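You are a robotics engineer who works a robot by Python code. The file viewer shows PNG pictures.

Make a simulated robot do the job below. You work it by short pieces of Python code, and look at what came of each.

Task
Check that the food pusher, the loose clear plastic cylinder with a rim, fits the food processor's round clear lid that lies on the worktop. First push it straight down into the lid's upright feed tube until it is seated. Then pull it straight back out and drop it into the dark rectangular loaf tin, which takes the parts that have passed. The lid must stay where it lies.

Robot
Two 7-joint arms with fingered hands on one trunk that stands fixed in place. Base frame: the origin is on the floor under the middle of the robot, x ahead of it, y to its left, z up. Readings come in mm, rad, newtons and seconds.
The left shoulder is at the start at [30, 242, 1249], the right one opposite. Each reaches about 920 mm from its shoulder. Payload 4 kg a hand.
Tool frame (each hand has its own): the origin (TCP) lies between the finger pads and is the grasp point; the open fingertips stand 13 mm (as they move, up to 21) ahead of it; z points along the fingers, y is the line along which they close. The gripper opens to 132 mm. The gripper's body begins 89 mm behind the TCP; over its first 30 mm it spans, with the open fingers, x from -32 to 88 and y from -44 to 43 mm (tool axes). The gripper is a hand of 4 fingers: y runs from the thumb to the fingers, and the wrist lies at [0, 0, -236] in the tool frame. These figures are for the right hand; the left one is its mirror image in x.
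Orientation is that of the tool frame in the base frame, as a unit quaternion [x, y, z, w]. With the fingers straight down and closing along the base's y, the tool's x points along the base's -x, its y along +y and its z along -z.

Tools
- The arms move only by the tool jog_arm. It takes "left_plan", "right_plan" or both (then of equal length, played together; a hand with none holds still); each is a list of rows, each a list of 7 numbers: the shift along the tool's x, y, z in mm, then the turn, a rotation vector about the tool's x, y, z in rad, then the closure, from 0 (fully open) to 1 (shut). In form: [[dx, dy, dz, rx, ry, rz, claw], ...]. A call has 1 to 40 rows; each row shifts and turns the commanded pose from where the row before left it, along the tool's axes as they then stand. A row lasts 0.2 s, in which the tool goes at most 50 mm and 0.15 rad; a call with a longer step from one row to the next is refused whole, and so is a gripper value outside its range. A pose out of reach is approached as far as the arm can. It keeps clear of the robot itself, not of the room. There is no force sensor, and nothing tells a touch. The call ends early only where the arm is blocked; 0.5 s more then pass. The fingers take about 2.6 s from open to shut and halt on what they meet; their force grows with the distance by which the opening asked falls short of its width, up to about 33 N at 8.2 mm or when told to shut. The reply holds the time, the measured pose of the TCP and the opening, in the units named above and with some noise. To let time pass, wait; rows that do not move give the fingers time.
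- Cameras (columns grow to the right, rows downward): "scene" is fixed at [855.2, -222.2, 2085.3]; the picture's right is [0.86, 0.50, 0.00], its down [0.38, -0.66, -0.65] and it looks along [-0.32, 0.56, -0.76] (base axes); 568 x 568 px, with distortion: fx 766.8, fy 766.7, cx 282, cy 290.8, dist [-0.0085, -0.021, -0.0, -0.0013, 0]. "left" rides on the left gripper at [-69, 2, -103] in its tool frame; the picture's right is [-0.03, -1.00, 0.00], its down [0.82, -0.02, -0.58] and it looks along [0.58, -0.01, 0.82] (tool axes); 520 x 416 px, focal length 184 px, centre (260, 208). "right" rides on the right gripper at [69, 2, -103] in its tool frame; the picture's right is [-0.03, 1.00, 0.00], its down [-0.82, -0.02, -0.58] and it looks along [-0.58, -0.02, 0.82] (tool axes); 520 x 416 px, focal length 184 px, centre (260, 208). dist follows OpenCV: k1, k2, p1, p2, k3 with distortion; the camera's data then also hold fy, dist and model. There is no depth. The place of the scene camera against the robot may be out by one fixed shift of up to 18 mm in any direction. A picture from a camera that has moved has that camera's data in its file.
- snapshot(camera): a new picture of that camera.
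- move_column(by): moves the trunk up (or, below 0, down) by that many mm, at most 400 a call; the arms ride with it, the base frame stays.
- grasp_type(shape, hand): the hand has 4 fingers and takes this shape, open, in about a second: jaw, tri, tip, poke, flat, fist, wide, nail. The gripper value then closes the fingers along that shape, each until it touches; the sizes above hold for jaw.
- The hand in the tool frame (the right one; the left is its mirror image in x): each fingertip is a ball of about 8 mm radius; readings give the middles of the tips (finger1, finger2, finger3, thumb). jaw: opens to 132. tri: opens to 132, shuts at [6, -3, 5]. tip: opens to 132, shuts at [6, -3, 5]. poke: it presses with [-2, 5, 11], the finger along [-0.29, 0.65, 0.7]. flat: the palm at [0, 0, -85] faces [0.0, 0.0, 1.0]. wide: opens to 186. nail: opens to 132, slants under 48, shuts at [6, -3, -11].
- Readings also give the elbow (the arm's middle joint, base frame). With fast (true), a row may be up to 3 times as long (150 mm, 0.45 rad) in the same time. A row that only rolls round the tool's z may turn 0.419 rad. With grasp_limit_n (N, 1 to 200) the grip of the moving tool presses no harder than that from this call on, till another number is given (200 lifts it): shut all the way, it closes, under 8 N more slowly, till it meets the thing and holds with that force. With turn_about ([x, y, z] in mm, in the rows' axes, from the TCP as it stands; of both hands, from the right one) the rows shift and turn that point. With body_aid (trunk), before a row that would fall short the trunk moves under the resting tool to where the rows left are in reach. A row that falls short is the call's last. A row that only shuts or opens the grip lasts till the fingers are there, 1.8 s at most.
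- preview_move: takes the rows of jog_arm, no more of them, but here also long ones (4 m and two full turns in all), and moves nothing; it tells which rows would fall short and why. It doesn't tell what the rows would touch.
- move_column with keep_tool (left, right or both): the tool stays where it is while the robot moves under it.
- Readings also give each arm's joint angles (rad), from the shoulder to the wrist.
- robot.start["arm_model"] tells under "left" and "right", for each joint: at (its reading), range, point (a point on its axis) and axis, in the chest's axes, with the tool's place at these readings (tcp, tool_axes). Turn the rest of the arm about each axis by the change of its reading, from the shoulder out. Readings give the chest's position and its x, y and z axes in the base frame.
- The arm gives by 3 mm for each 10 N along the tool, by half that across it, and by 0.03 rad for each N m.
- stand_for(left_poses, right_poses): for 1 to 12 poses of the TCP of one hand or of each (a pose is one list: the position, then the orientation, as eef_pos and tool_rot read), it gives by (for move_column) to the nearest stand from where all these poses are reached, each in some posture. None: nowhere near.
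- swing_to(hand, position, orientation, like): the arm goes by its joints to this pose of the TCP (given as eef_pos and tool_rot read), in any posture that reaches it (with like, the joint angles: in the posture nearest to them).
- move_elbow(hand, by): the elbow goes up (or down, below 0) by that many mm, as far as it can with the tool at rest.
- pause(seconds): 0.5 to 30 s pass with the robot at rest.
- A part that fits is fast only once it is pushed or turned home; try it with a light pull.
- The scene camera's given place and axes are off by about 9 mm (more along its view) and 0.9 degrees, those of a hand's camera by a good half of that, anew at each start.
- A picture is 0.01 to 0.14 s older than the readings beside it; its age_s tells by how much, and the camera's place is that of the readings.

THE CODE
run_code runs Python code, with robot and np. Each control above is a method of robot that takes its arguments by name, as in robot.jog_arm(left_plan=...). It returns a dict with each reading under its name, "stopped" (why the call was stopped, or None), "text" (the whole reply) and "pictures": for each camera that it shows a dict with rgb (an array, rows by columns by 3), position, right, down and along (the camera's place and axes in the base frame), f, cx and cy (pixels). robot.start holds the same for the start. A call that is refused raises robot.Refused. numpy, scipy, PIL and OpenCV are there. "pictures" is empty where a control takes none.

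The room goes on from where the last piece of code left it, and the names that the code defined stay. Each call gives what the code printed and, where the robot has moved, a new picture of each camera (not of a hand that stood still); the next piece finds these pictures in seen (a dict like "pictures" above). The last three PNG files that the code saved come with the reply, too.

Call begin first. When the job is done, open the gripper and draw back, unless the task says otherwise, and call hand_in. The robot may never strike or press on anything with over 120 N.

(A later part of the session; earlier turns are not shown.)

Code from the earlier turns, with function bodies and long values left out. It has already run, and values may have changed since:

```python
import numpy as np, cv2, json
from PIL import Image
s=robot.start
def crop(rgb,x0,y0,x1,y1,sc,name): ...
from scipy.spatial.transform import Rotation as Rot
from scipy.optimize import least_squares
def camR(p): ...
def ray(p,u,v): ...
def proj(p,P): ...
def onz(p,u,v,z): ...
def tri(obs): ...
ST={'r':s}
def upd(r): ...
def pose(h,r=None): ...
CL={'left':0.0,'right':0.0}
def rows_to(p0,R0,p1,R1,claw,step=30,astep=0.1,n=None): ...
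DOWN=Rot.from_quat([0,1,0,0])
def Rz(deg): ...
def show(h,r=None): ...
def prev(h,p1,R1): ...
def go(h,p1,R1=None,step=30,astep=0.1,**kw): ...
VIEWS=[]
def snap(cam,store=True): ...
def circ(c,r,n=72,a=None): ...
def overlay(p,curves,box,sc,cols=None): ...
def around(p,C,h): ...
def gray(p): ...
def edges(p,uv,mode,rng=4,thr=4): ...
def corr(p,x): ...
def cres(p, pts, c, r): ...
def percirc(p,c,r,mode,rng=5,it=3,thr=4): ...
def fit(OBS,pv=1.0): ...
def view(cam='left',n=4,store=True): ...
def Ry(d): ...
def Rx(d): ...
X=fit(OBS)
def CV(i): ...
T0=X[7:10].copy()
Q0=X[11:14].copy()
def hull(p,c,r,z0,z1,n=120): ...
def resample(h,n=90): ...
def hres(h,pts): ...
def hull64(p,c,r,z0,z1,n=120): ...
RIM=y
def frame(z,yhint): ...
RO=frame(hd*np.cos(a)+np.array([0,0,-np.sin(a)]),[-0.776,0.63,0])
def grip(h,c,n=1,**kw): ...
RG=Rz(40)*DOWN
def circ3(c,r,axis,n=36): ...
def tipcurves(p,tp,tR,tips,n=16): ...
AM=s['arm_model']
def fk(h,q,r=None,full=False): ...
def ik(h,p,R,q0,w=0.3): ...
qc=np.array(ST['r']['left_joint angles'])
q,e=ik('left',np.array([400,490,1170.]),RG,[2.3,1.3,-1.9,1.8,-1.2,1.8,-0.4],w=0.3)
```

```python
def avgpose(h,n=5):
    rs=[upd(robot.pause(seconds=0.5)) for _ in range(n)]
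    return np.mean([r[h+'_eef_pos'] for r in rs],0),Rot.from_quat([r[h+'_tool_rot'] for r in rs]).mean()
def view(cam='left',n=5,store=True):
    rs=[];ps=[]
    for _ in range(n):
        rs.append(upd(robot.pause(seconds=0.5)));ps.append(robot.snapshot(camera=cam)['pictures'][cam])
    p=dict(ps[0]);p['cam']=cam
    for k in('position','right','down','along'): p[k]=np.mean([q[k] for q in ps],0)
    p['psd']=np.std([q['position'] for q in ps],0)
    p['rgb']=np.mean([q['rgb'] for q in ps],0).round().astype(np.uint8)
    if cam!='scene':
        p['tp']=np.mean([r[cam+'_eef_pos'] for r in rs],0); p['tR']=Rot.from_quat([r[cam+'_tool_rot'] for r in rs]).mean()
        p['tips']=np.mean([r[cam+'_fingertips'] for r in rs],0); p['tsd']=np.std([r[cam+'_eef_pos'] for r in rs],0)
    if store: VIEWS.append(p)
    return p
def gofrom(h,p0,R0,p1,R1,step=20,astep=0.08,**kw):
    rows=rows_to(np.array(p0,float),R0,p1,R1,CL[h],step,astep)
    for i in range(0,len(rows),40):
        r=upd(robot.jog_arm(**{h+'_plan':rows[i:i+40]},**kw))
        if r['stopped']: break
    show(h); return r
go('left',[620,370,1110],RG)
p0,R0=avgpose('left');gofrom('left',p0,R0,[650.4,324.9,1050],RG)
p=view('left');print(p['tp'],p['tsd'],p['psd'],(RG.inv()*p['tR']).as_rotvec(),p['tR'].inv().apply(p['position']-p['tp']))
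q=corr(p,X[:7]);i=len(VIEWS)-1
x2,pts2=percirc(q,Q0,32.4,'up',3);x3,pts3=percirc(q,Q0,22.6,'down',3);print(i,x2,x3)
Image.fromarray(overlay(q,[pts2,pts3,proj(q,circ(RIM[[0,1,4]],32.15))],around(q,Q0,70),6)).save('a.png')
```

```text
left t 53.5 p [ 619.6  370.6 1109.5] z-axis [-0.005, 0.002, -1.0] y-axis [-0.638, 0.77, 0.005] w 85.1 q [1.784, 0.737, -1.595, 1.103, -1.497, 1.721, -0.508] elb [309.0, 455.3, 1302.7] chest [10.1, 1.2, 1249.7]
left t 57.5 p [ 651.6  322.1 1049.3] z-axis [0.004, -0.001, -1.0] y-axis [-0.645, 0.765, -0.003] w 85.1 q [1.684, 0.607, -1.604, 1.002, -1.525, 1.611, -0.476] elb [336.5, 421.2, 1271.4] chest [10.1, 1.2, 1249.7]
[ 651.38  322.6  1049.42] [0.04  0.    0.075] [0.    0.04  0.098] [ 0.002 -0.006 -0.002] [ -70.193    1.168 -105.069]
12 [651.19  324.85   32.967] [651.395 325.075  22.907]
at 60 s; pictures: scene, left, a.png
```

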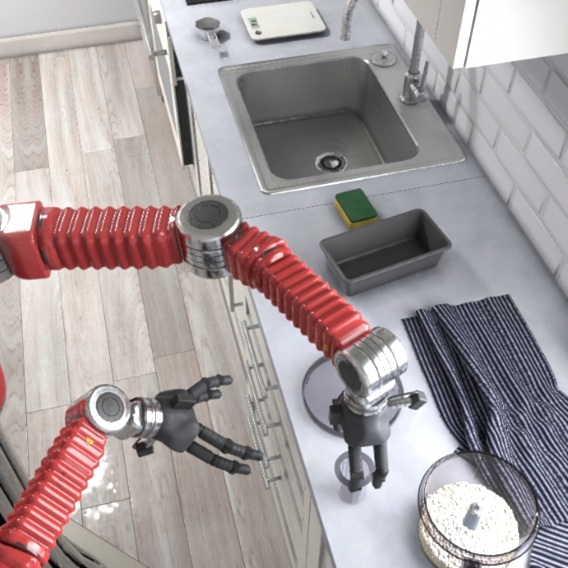

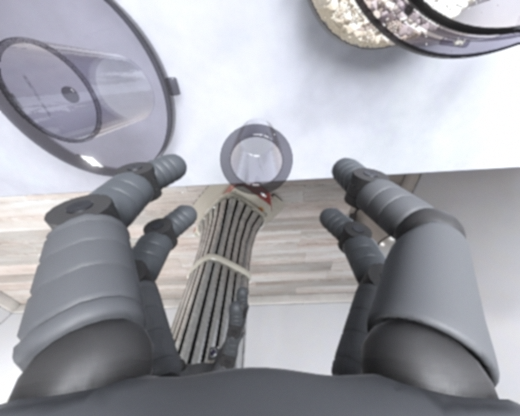

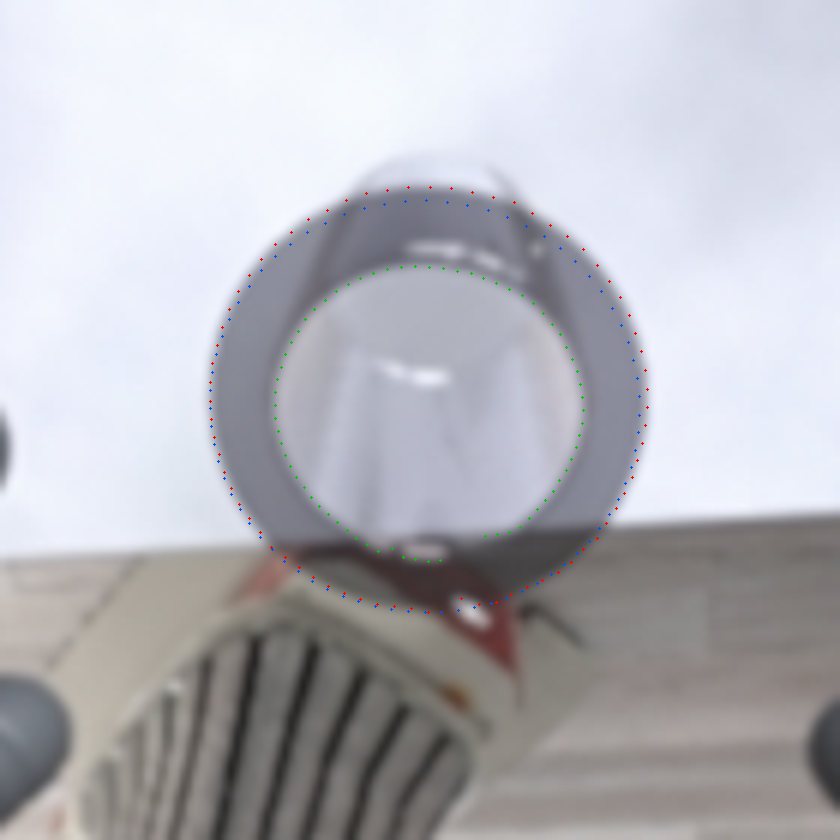

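```python
LV=[v for v in VIEWS if v['cam']=='left']
CT={k:np.mean([v['tR'].inv().apply(v[k]-(v['tp'] if k=='position' else 0)) for v in LV],0) for k in('position','right','down','along')}
print(CT)
def toolcam(p):
    # camera in a frame centred on the TCP with z up (tool x -> -X, y -> Y, z -> -Z)
    q=dict(p)
    for k in CT: q[k]=DOWN.apply(CT[k])
    return corr(q,X[:7])
def rim_in_tool(p,c0,rng=4):
    q=toolcam(p);y=np.array(c0,float)
    for it in range(3):
        pts=edges(q,resample(hull64(q,y[:2],RIM[2],y[2]-1.1,y[2]+1.1)),'up',rng if it==0 else 2,6)
        y=least_squares(lambda y:hres(hull64(q,y[:2],RIM[2],y[2]-1.1,y[2]+1.1),pts),y,loss='cauchy',f_scale=.4,x_scale=1,jac='3-point').x
    return y,pts
y,pts=rim_in_tool(p,[0,0,-58]);print('rim rel. TCP (z up)',y)
def rel(h,d,r=(0,0,0),n=1,**kw):
    # d in z-up tool frame
    row=[-d[0]/n,d[1]/n,-d[2]/n,r[0]/n,r[1]/n,r[2]/n,CL[h]]
    rr=upd(robot.jog_arm(**{h+'_plan':[[float(x) for x in row]]*n},**kw));show(h);return rr
rel('left',[y[0],y[1],y[2]+25],n=4)
p=view('left',2);y,pts=rim_in_tool(p,[0,0,-25]);print('rim rel. TCP (z up)',y)
q=toolcam(p)
Image.fromarray(overlay(q,[pts,np.vstack(tipcurves(q,np.zeros(3),DOWN,p['tips']))],(150,100,370,260),5)).save('a.png')
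pr=view('right',1,store=False);crop(np.ascontiguousarray(pr['rgb'][::-1,::-1]),220,150,420,320,5,'b.png')
```

```text
{'position': array([ -69.434,    1.905, -103.221]), 'right': array([-0.025, -1.   , -0.   ]), 'down': array([ 0.816, -0.02 , -0.578]), 'along': array([ 0.578, -0.014,  0.816])}
rim rel. TCP (z up) [  1.895   2.753 -58.246]
left t 61.2 p [ 652.5  327.5 1016.5] z-axis [0.004, -0.001, -1.0] y-axis [-0.645, 0.765, -0.003] w 85.1 q [1.635, 0.618, -1.611, 1.007, -1.541, 1.559, -0.482] elb [334.7, 421.3, 1257.7] chest [9.9, 1.4, 1249.7]
rim rel. TCP (z up) [ -0.81   -0.554 -24.908]
at 63 s; pictures: scene, left, a.png, b.png
```

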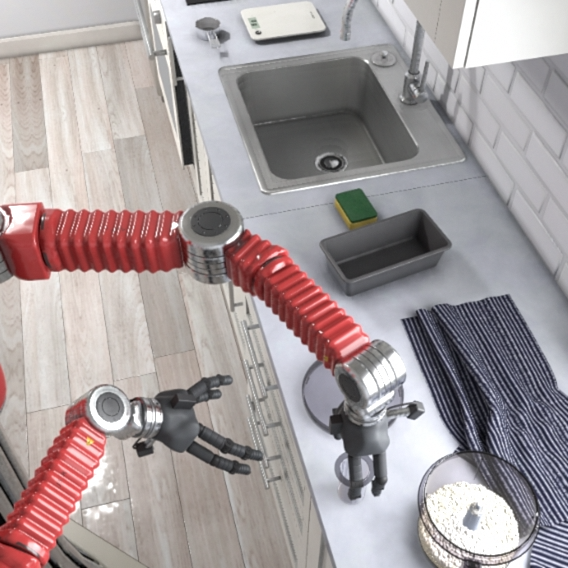

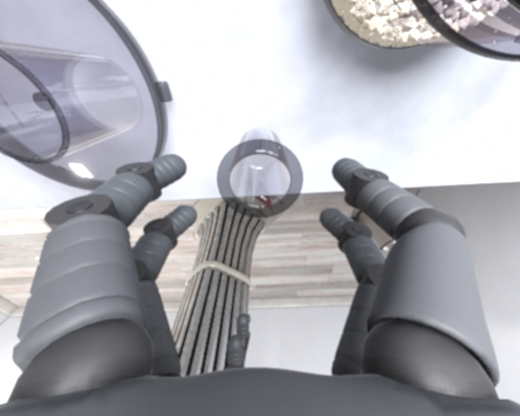

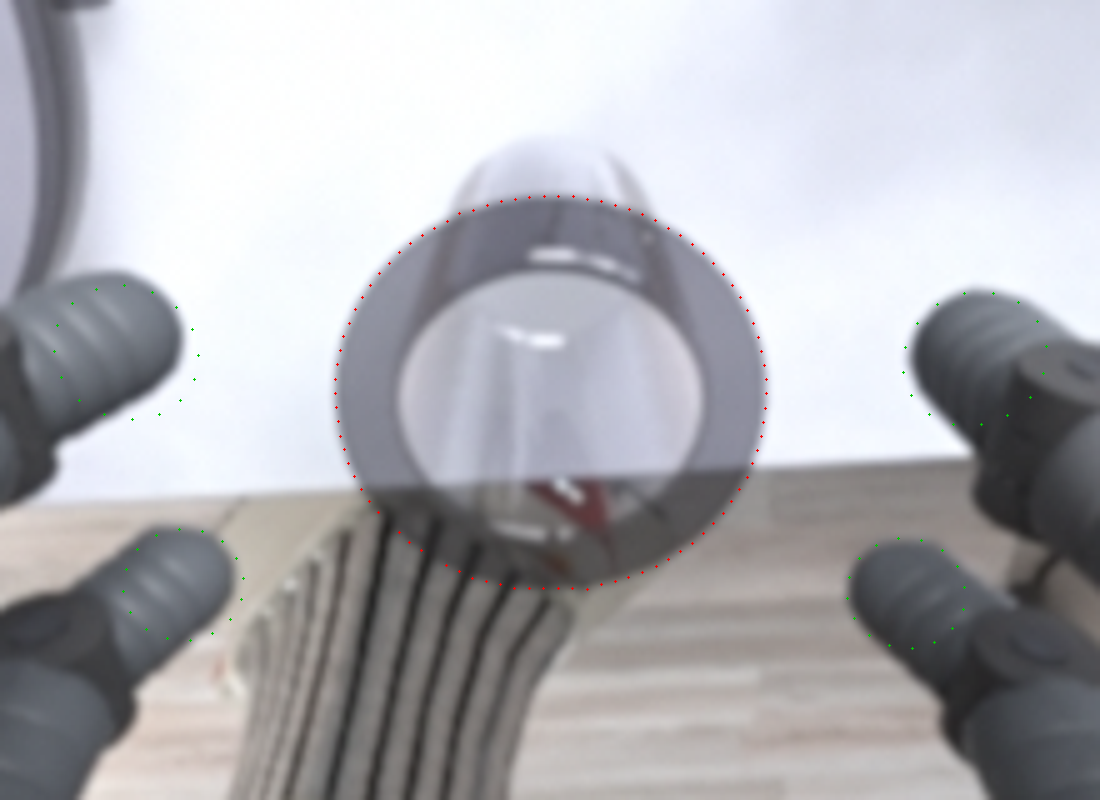

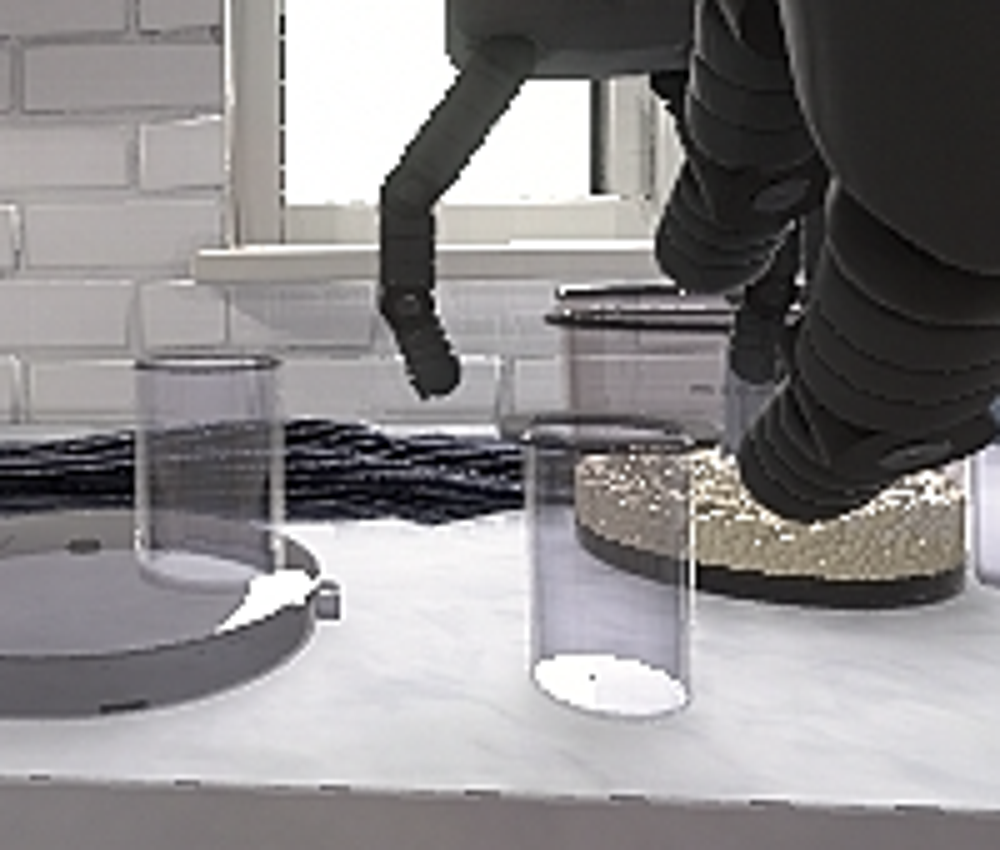

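```python
rel('left',[y[0],y[1],y[2]+4],n=3)
grip('left',0.49,2)
p=view('left',2);y,pts=rim_in_tool(p,[0,0,-4],3);print('rim rel. TCP (z up)',y)
q=toolcam(p)
Image.fromarray(overlay(q,[pts,np.vstack(tipcurves(q,np.zeros(3),DOWN,p['tips']))],(150,100,370,260),5)).save('a.png')
pr=view('right',1,store=False);crop(np.ascontiguousarray(pr['rgb'][::-1,::-1]),280,190,400,300,8,'b.png')
```

```text
left t 63.7 p [650.6 326.3 994.8] z-axis [0.004, -0.001, -1.0] y-axis [-0.645, 0.765, -0.003] w 85.1 q [1.604, 0.618, -1.616, 1.012, -1.55, 1.525, -0.476] elb [337.1, 420.2, 1245.4] chest [10.0, 1.4, 1249.7]
left w 66.6 [[-18.4, 40.8, 4.9], [17.8, 40.3, 5.1], [18.2, -41.0, 4.8], [-17.4, -41.8, 4.6]]
rim rel. TCP (z up) [ 0.923 -0.092 -3.564]
at 67 s; pictures: scene, left, a.png, b.png
```

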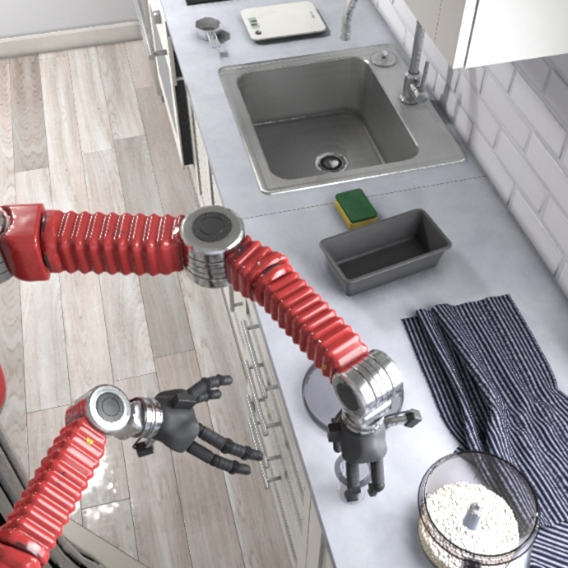

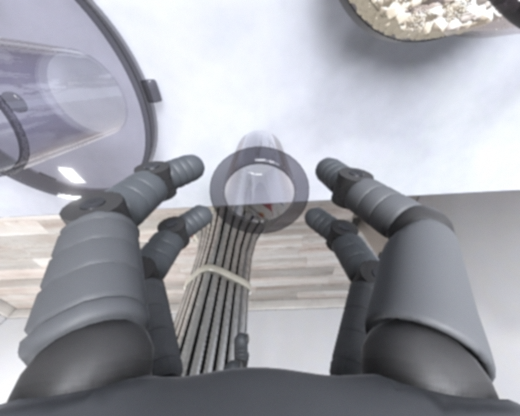

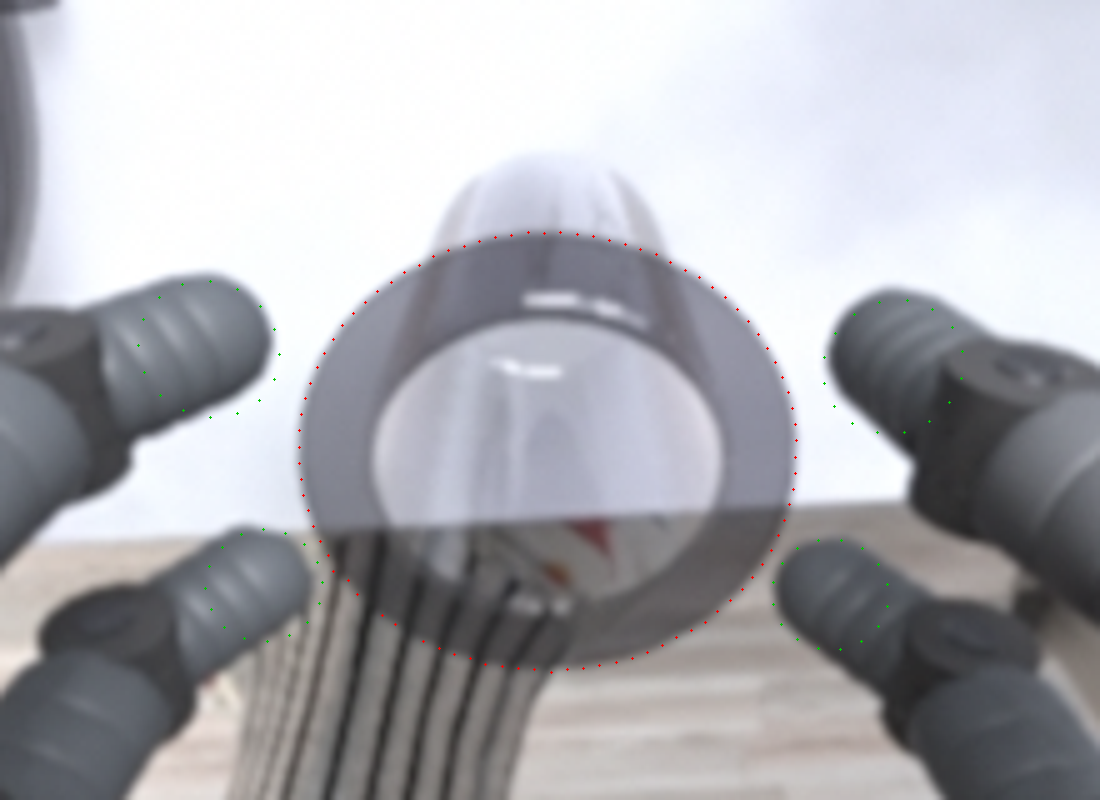

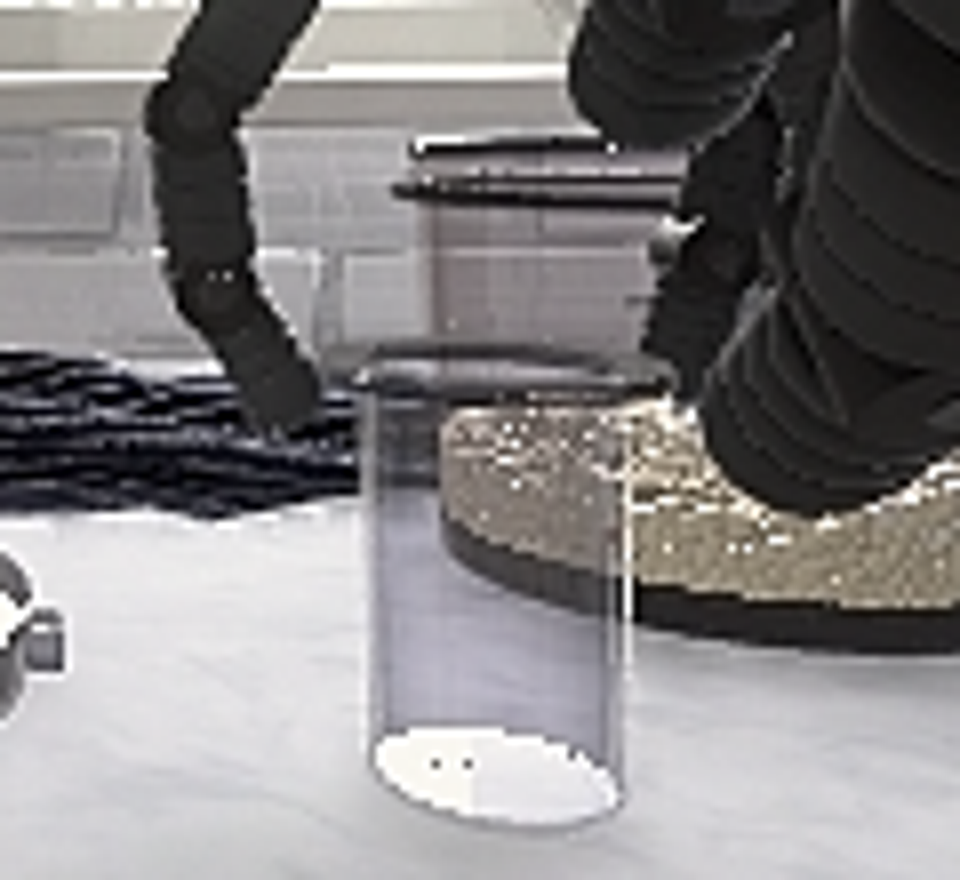

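```python
grip('left',0.55,1,grasp_limit_n=12)
grip('left',0.72,3,grasp_limit_n=12)
p=view('left',2);y,pts=rim_in_tool(p,[0,0,-4],3);print('rim rel. TCP (z up)',y,ST['r']['left_width'],p['tips'])
q=toolcam(p)
Image.fromarray(overlay(q,[pts,np.vstack(tipcurves(q,np.zeros(3),DOWN,p['tips']))],(150,100,370,260),5)).save('a.png')
pr=view('right',1,store=False);crop(np.ascontiguousarray(pr['rgb'][::-1,::-1]),280,190,400,300,8,'b.png')
```

```text
left w 60.1 [[-17.7, 37.1, 4.2], [18.4, 37.1, 5.5], [17.9, -36.3, 4.7], [-17.8, -36.6, 4.5]]
left w 47.8 [[-17.9, 32.4, 4.7], [18.1, 31.1, 5.1], [18.8, -31.5, 5.3], [-19.8, -32.1, 4.4]]
rim rel. TCP (z up) [ 1.08  -0.178 -3.093] 47.8 [[-17.9  32.4   4.7]
 [ 18.1  31.1   5.1]
 [ 18.8 -31.5   5.3]
 [-19.8 -32.1   4.4]]
at 71 s; pictures: scene, left, a.png, b.png
```

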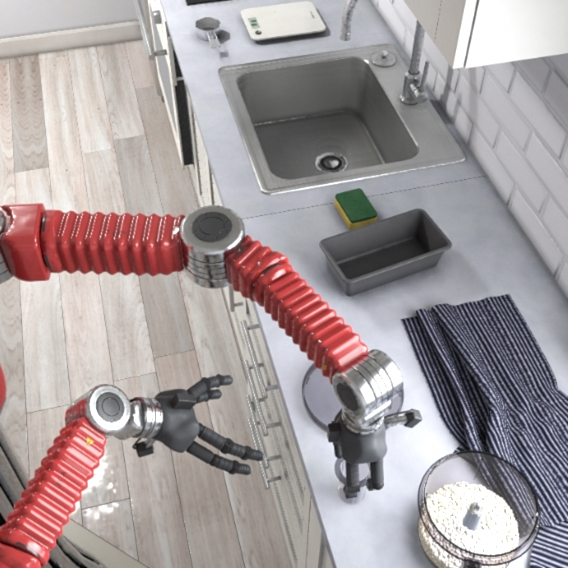

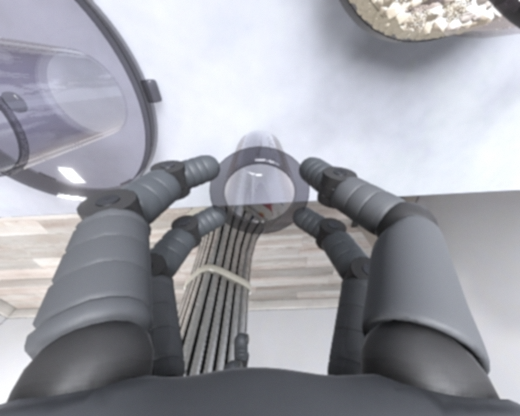

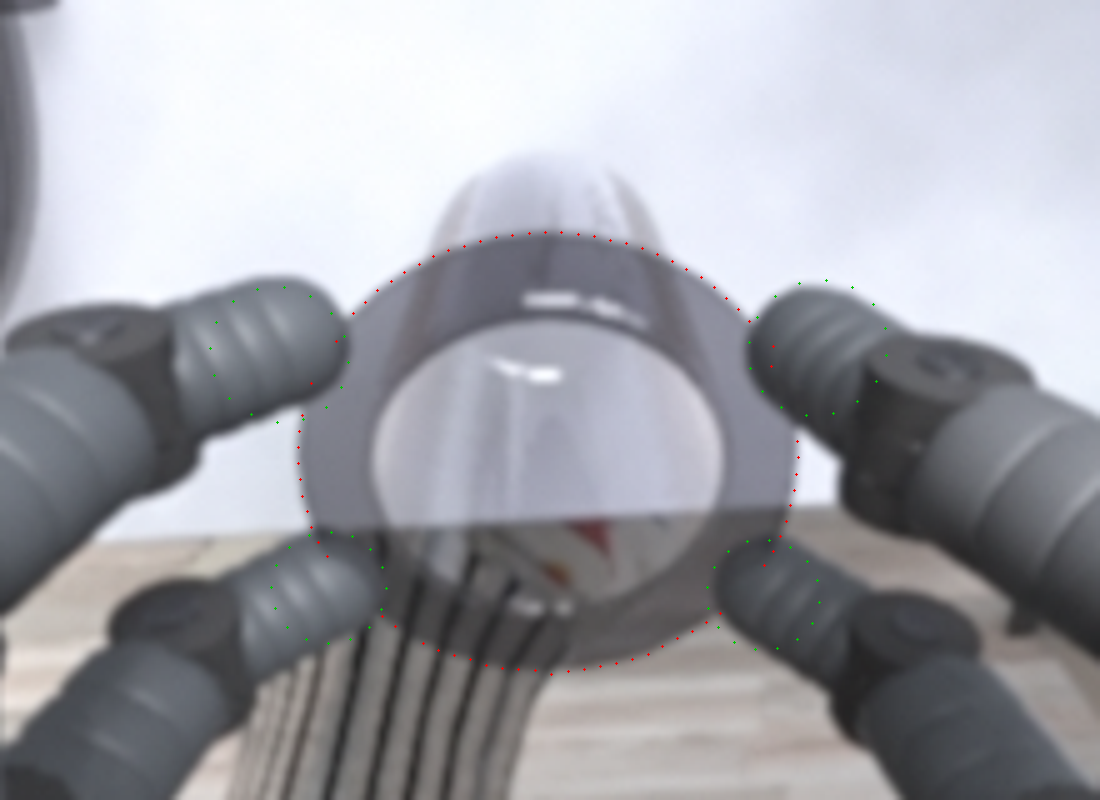

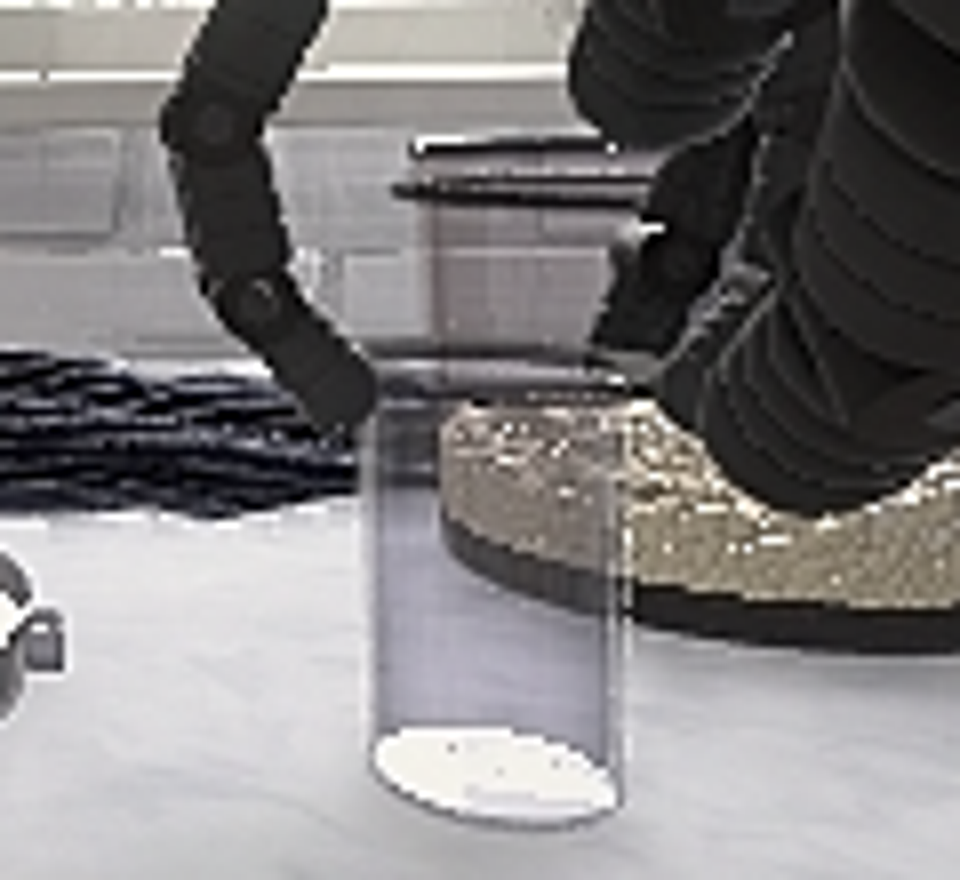

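```python
rel('left',[0,0,20],n=5)
p=view('left',2);y,pts=rim_in_tool(p,[0,0,-4],3);print('rim rel. TCP (z up)',y,ST['r']['left_width'],p['tips'])
q=toolcam(p)
Image.fromarray(overlay(q,[pts],(150,100,370,260),5)).save('a.png')
pr=view('right',1,store=False);crop(np.ascontiguousarray(pr['rgb'][::-1,::-1]),280,190,400,300,8,'b.png')
```

```text
left t 72.2 p [ 651.6  324.3 1017. ] z-axis [0.006, 0.002, -1.0] y-axis [-0.645, 0.765, -0.002] w 47.8 q [1.632, 0.616, -1.607, 1.007, -1.543, 1.559, -0.48] elb [336.8, 422.8, 1256.4] chest [10.0, 1.3, 1249.7]
rim rel. TCP (z up) [ 1.08  -0.193 -3.093] 47.8 [[-17.9  32.4   4.7]
 [ 18.1  31.1   5.1]
 [ 18.8 -31.5   5.3]
 [-19.8 -32.1   4.4]]
at 74 s; pictures: scene, left, a.png, b.png
```

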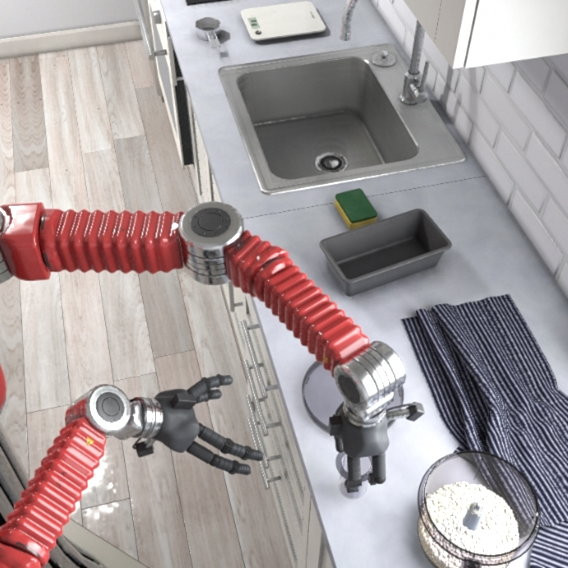

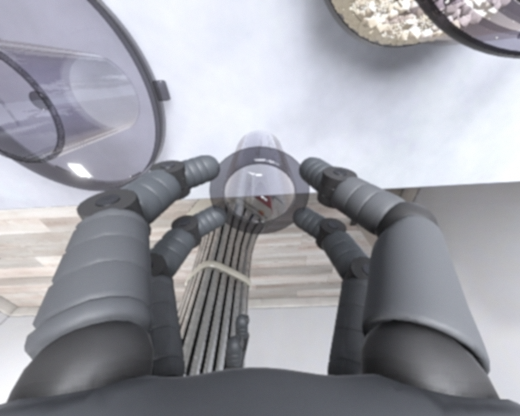

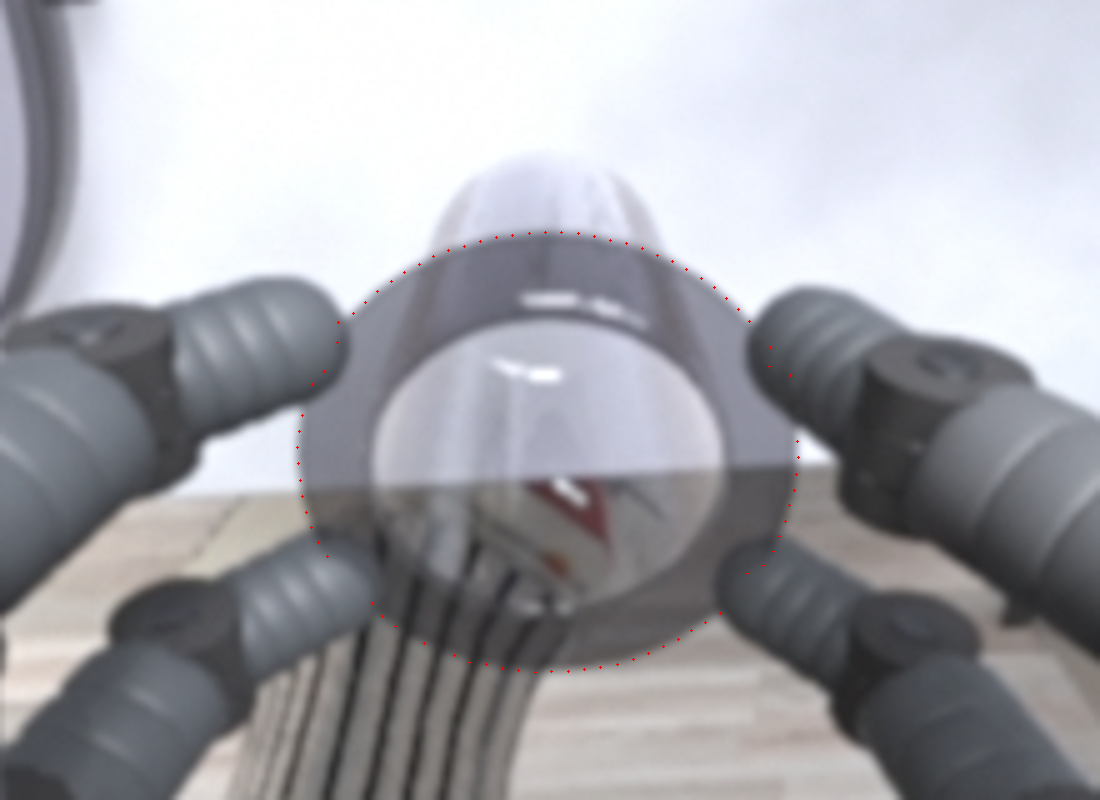

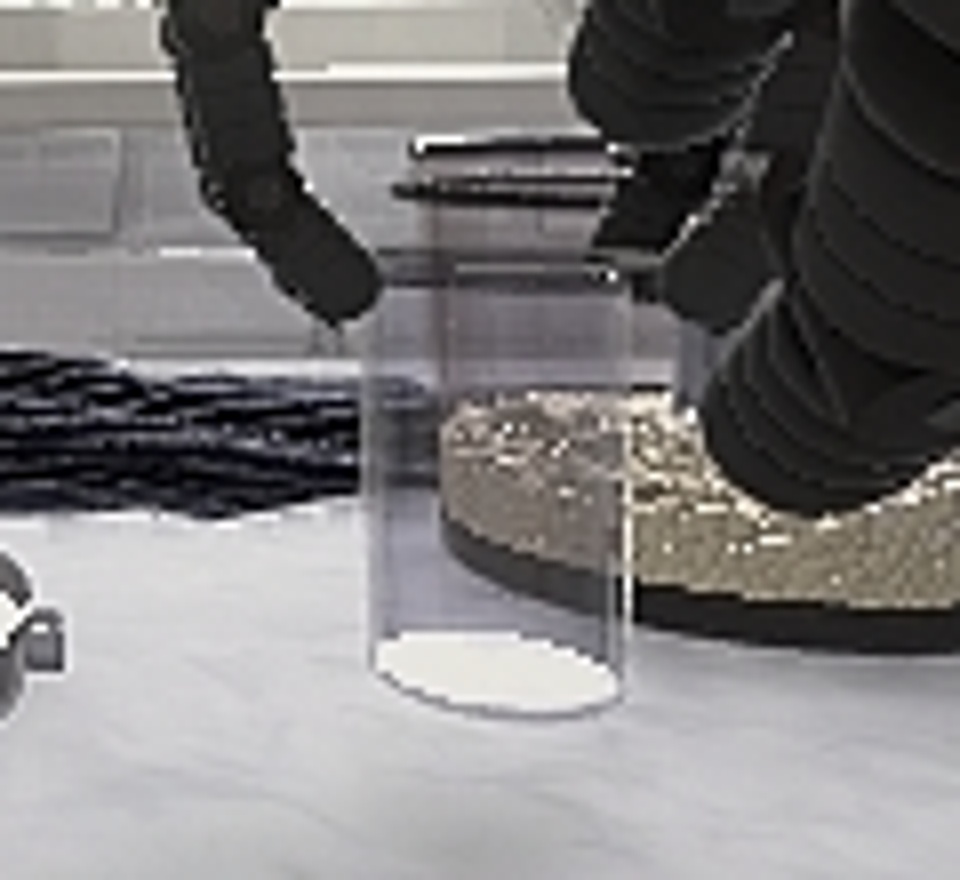

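```python
rel('left',[0,0,108],n=8)
p0,R0=pose('left')
off=Rz(40).apply([y[0],y[1],0])
gofrom('left',p0,R0,[T0[0]-off[0],T0[1]-off[1],1122],R0,step=14)
tgt=[518,357,1012]
t=prev('right',tgt,RO);print(t)
if t.startswith('every'): go('right',tgt,RO,step=15)
p=view('left',2);y,pts=rim_in_tool(p,[0,0,-4],3);print('rim rel. TCP (z up)',y,ST['r']['left_width'],p['tp'])
qw=corr(p,X[:7])
Image.fromarray(overlay(qw,[proj(qw,circ(T0,28.2,36))],(170,90,350,250),6)).save('a.png')
pr=view('right',1,store=False);crop(np.ascontiguousarray(pr['rgb'][::-1,::-1]),180,90,340,290,5,'b.png')
```

```text
left t 75.8 p [ 650.4  324.8 1123.1] z-axis [0.004, -0.001, -1.0] y-axis [-0.645, 0.765, -0.003] w 47.9 q [1.787, 0.581, -1.588, 0.941, -1.497, 1.721, -0.508] elb [337.4, 411.3, 1309.2] chest [10.3, 0.1, 1251.6]
left t 78.5 p [ 598.7  459.8 1123.1] z-axis [0.006, 0.0, -1.0] y-axis [-0.645, 0.765, -0.004] w 47.9 q [1.799, 0.867, -1.581, 1.059, -1.529, 1.745, -0.675] elb [275.4, 492.6, 1300.3] chest [10.3, 0.1, 1251.6]
every row is in reach
right fingertips at the last pose, as now bent (base frame): [[455.0, 399.0, 996.0], [469.0, 415.0, 1025.0], [583.0, 321.0, 1025.0], [570.0, 305.0, 995.0]]
right t 80.3 p [ 516.1  356.1 1012. ] z-axis [0.519, 0.634, -0.573] y-axis [-0.775, 0.632, -0.003] w 132.1 q [1.433, -0.276, -1.689, 1.253, 0.639, -0.78, -0.531] elb [356.2, -116.0, 1192.0] chest [10.2, 0.1, 1251.6]
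rim rel. TCP (z up) [ 1.135 -0.14  -2.9  ] 47.9 [ 598.7   459.75 1122.95]
at 82 s; pictures: scene, right, left, a.png, b.png
```

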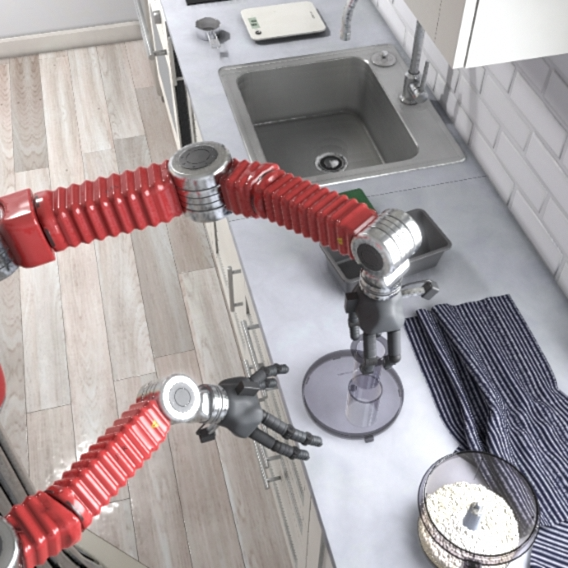

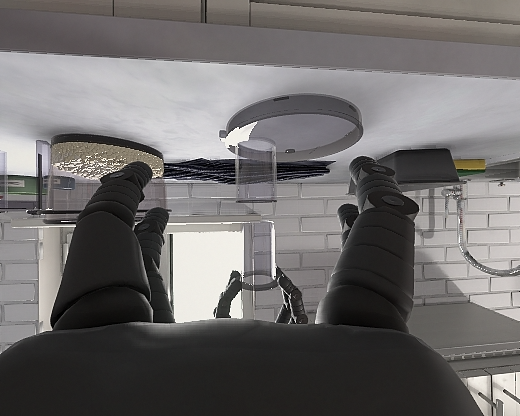

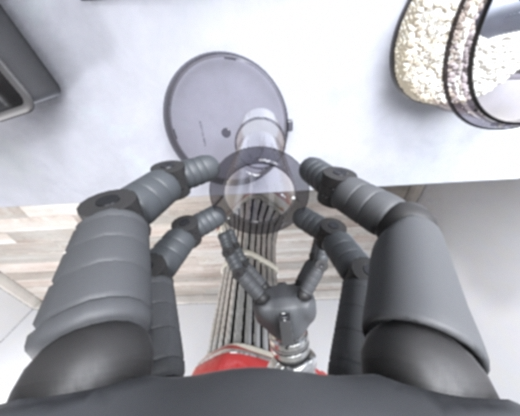

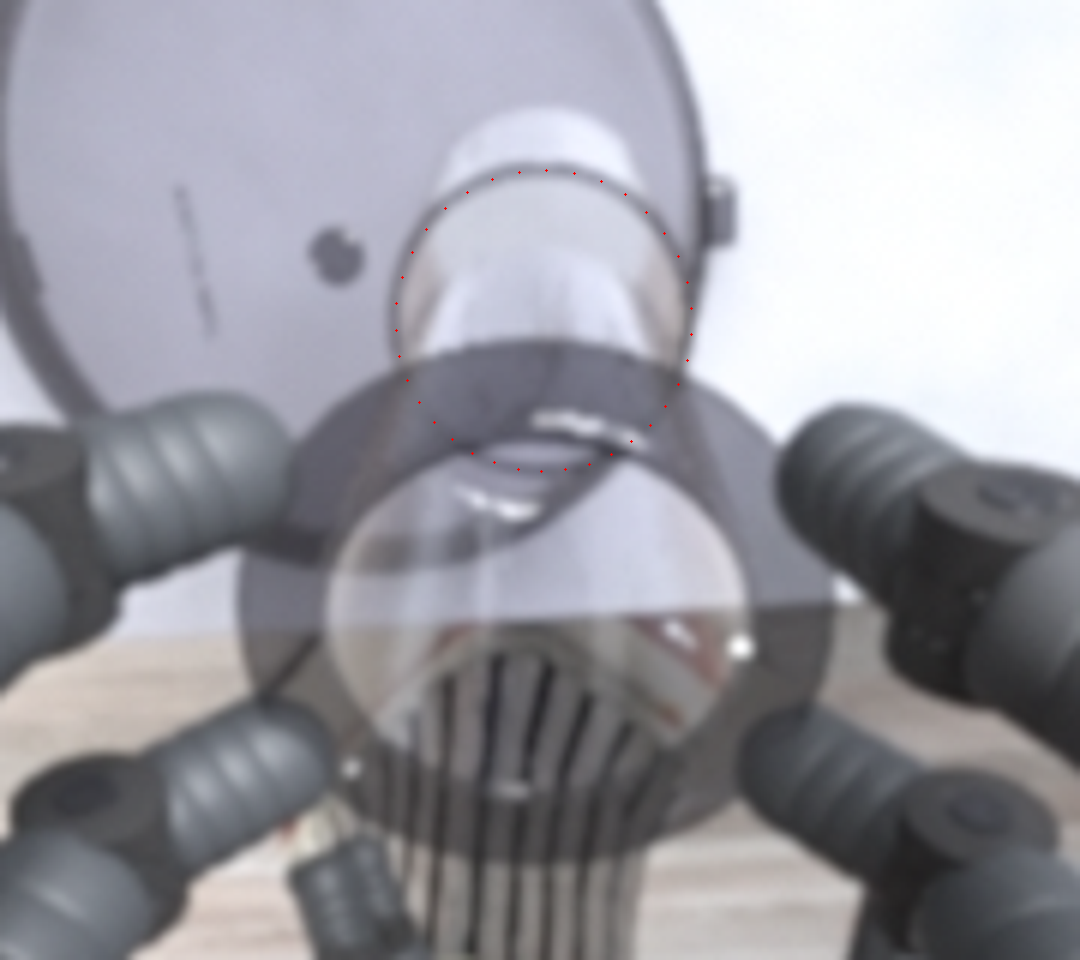

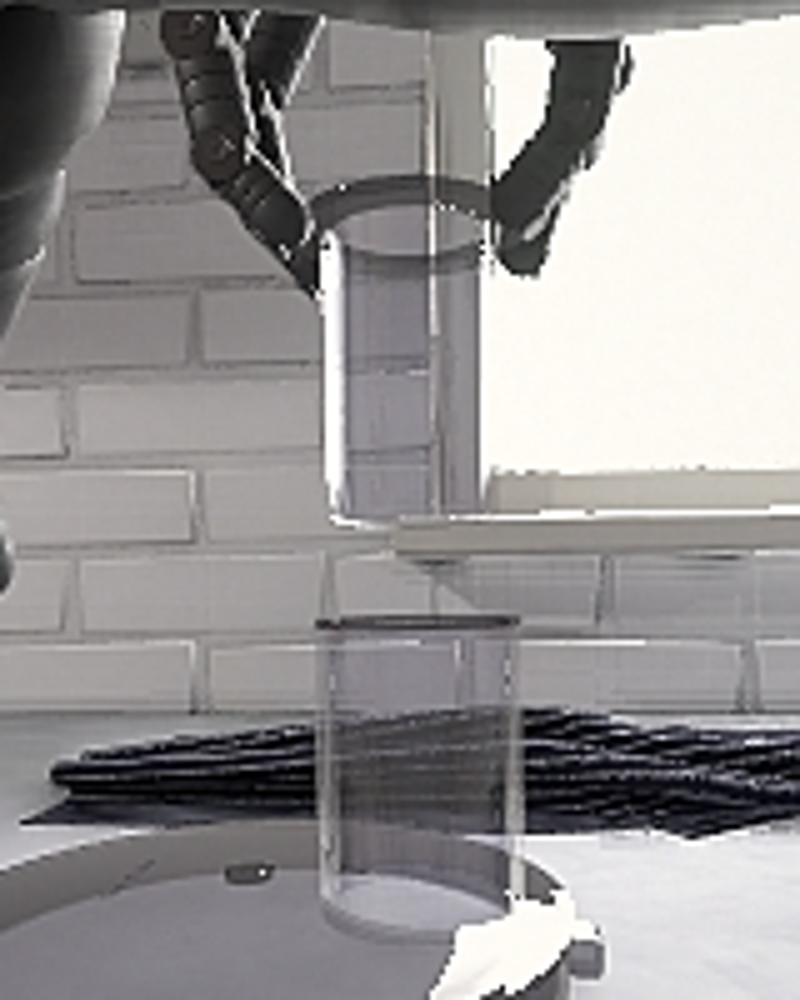

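```python
def tube_in_tool(p,c0,rng=3,vmax=None):
    q=toolcam(p);y=np.array(c0,float)
    for it in range(3):
        pts=edges(q,proj(q,circ(y,28.25,90)),'ridge',rng if it==0 else 1.5,8)
        if vmax: pts=pts[pts[:,1]<vmax]
        y=least_squares(lambda y:cres(q,pts,y,28.25),y,loss='cauchy',f_scale=.3,jac='3-point').x
    return y,pts
yt,pts=tube_in_tool(p,[2,-1,-115]);print('tube rel TCP',yt,len(pts))
print('expected from world',DOWN.apply(p['tR'].inv().apply(T0-p['tp'])))
print('vertical in tool frame',DOWN.apply(p['tR'].inv().apply([0,0,-1])))
q=toolcam(p)
Image.fromarray(overlay(q,[pts,proj(q,circ([y[0],y[1],y[2]-80],22.7,36))],(220,105,300,185),12)).save('a.png')
g=gray(pr)
np.set_printoptions(linewidth=250)
print(np.arange(232,282))
for row in (185,190,196,225,228,232,240): print(row,g[row,232:282].astype(int))
```

```text
tube rel TCP [   0.765   -0.782 -114.849] 72
expected from world [   1.84    -1.325 -116.289]
vertical in tool frame [-0.006  0.002 -1.   ]
[232 233 234 235 236 237 238 239 240 241 242 243 244 245 246 247 248 249 250 251 252 253 254 255 256 257 258 259 260 261 262 263 264 265 266 267 268 269 270 271 272 273 274 275 276 277 278 279 280 281]
185 [167 168 170 163 158 138 138 133 139 149 144 147 140 134 137 130 118 139 137 138 138 136 139 139 138 138 138 138 140 138 137 136 137 129 129 129 130 130 121 120 114  96 132 129 139 145 137 139 138 138]
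190 [159 157 159 161 145 147  93 132 135 139 141 141 144 119 132 130 133 139 137 138 139 139 140 138 139 140 140 140 140 140 139 137 136 141 138 139 143 141 136 131 120 156 128 137 139 160 156 155 156 155]
196 [152 153 153 158 138 137 116 128 133 137 138 143 142 125 137 118 178 137 151 151 154 155 157 154 151 145 145 150 151 152 155 156 158 161 161 163 165 163 161 156 147 148 148 156 164 207 198 200 198 196]
225 [159 162 159 160 158 160 159 161 147 143 132 141 125 136 133 130 130 124 127  91 160 161 112 139 137 136 134 135 135 141 141 138 136 136 143 144 141 116 168 136 204 255 148 161 163 163 162 162 162 162]
228 [166 166 166 165 165 164 165 167 151 138 141 218 114 138 138 141 133 120 133  96 156 134 119 146 139 144 141 143 142 141 139 137 148 138 142 145 143 122 137 181 242 255 144 160 161 162 162 163 163 162]
232 [253 253 253 252 253 254 253 253 208 201 254 255 103 142 140 142 138 119 137  95 141 136 145 159 146 147 149 149 150 151 148 147 145 150 150 150 149 136 151 213 255 253 248 143 164 164 163 156 164 163]
240 [250 250 251 250 250 250 249 251 250 251 252 255 108 140 143 143 138 134 126 123 113 158 134 145 143 143 144 145 144 145 141 139 145 136 147 148 148 139 117 193 255 251 255 111 160 162 163 162 164 164]
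at 82 s; pictures: a.png
```

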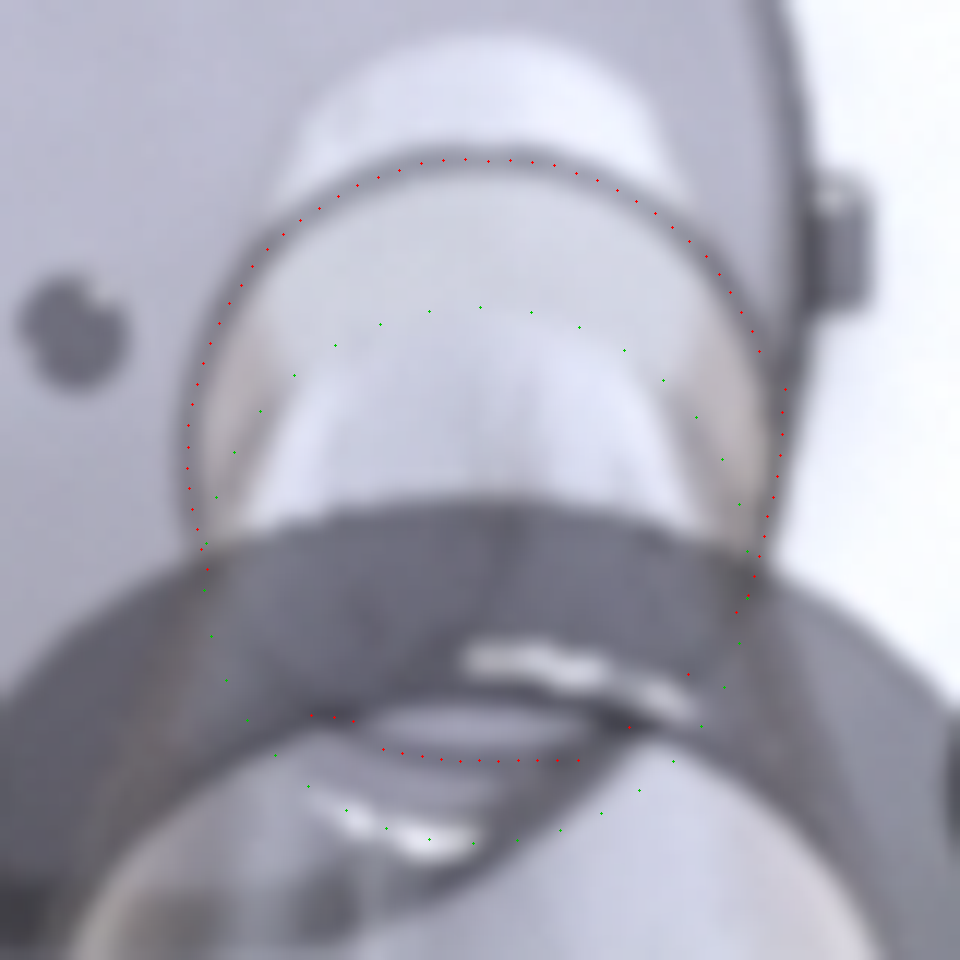

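```python
def check(ztube,vmax=None):
    global p,pr,y,yt
    p=view('left',1);y,pts=rim_in_tool(p,[0,0,-3],3)
    try: yt,pts=tube_in_tool(p,[1,0,ztube],vmax=vmax)
    except Exception as e: print(e)
    print('rim',y,'tube',yt,'w',ST['r']['left_width'],'tcp',p['tp'])
    q=toolcam(p)
    Image.fromarray(overlay(q,[pts],(150,50,370,260),4)).save('a.png')
    pr=view('right',1,store=False);crop(np.ascontiguousarray(pr['rgb'][::-1,::-1]),150,130,330,330,5,'b.png')
SC0=view('scene',2,store=False);PR0=pr
rel('left',[-0.2,-1.2,-23],n=5)
check(-92)
```

```text
left t 84.3 p [ 601.7  459.1 1100. ] z-axis [0.006, 0.002, -1.0] y-axis [-0.645, 0.765, -0.002] w 47.8 q [1.761, 0.874, -1.585, 1.075, -1.534, 1.707, -0.668] elb [275.5, 494.1, 1291.7] chest [10.2, 0.3, 1251.6]
rim [ 1.024 -0.086 -2.803] tube [  0.297   1.083 -91.11 ] w 47.8 tcp [ 601.9  458.8 1099.7]
at 85 s; pictures: scene, left, a.png, b.png
```

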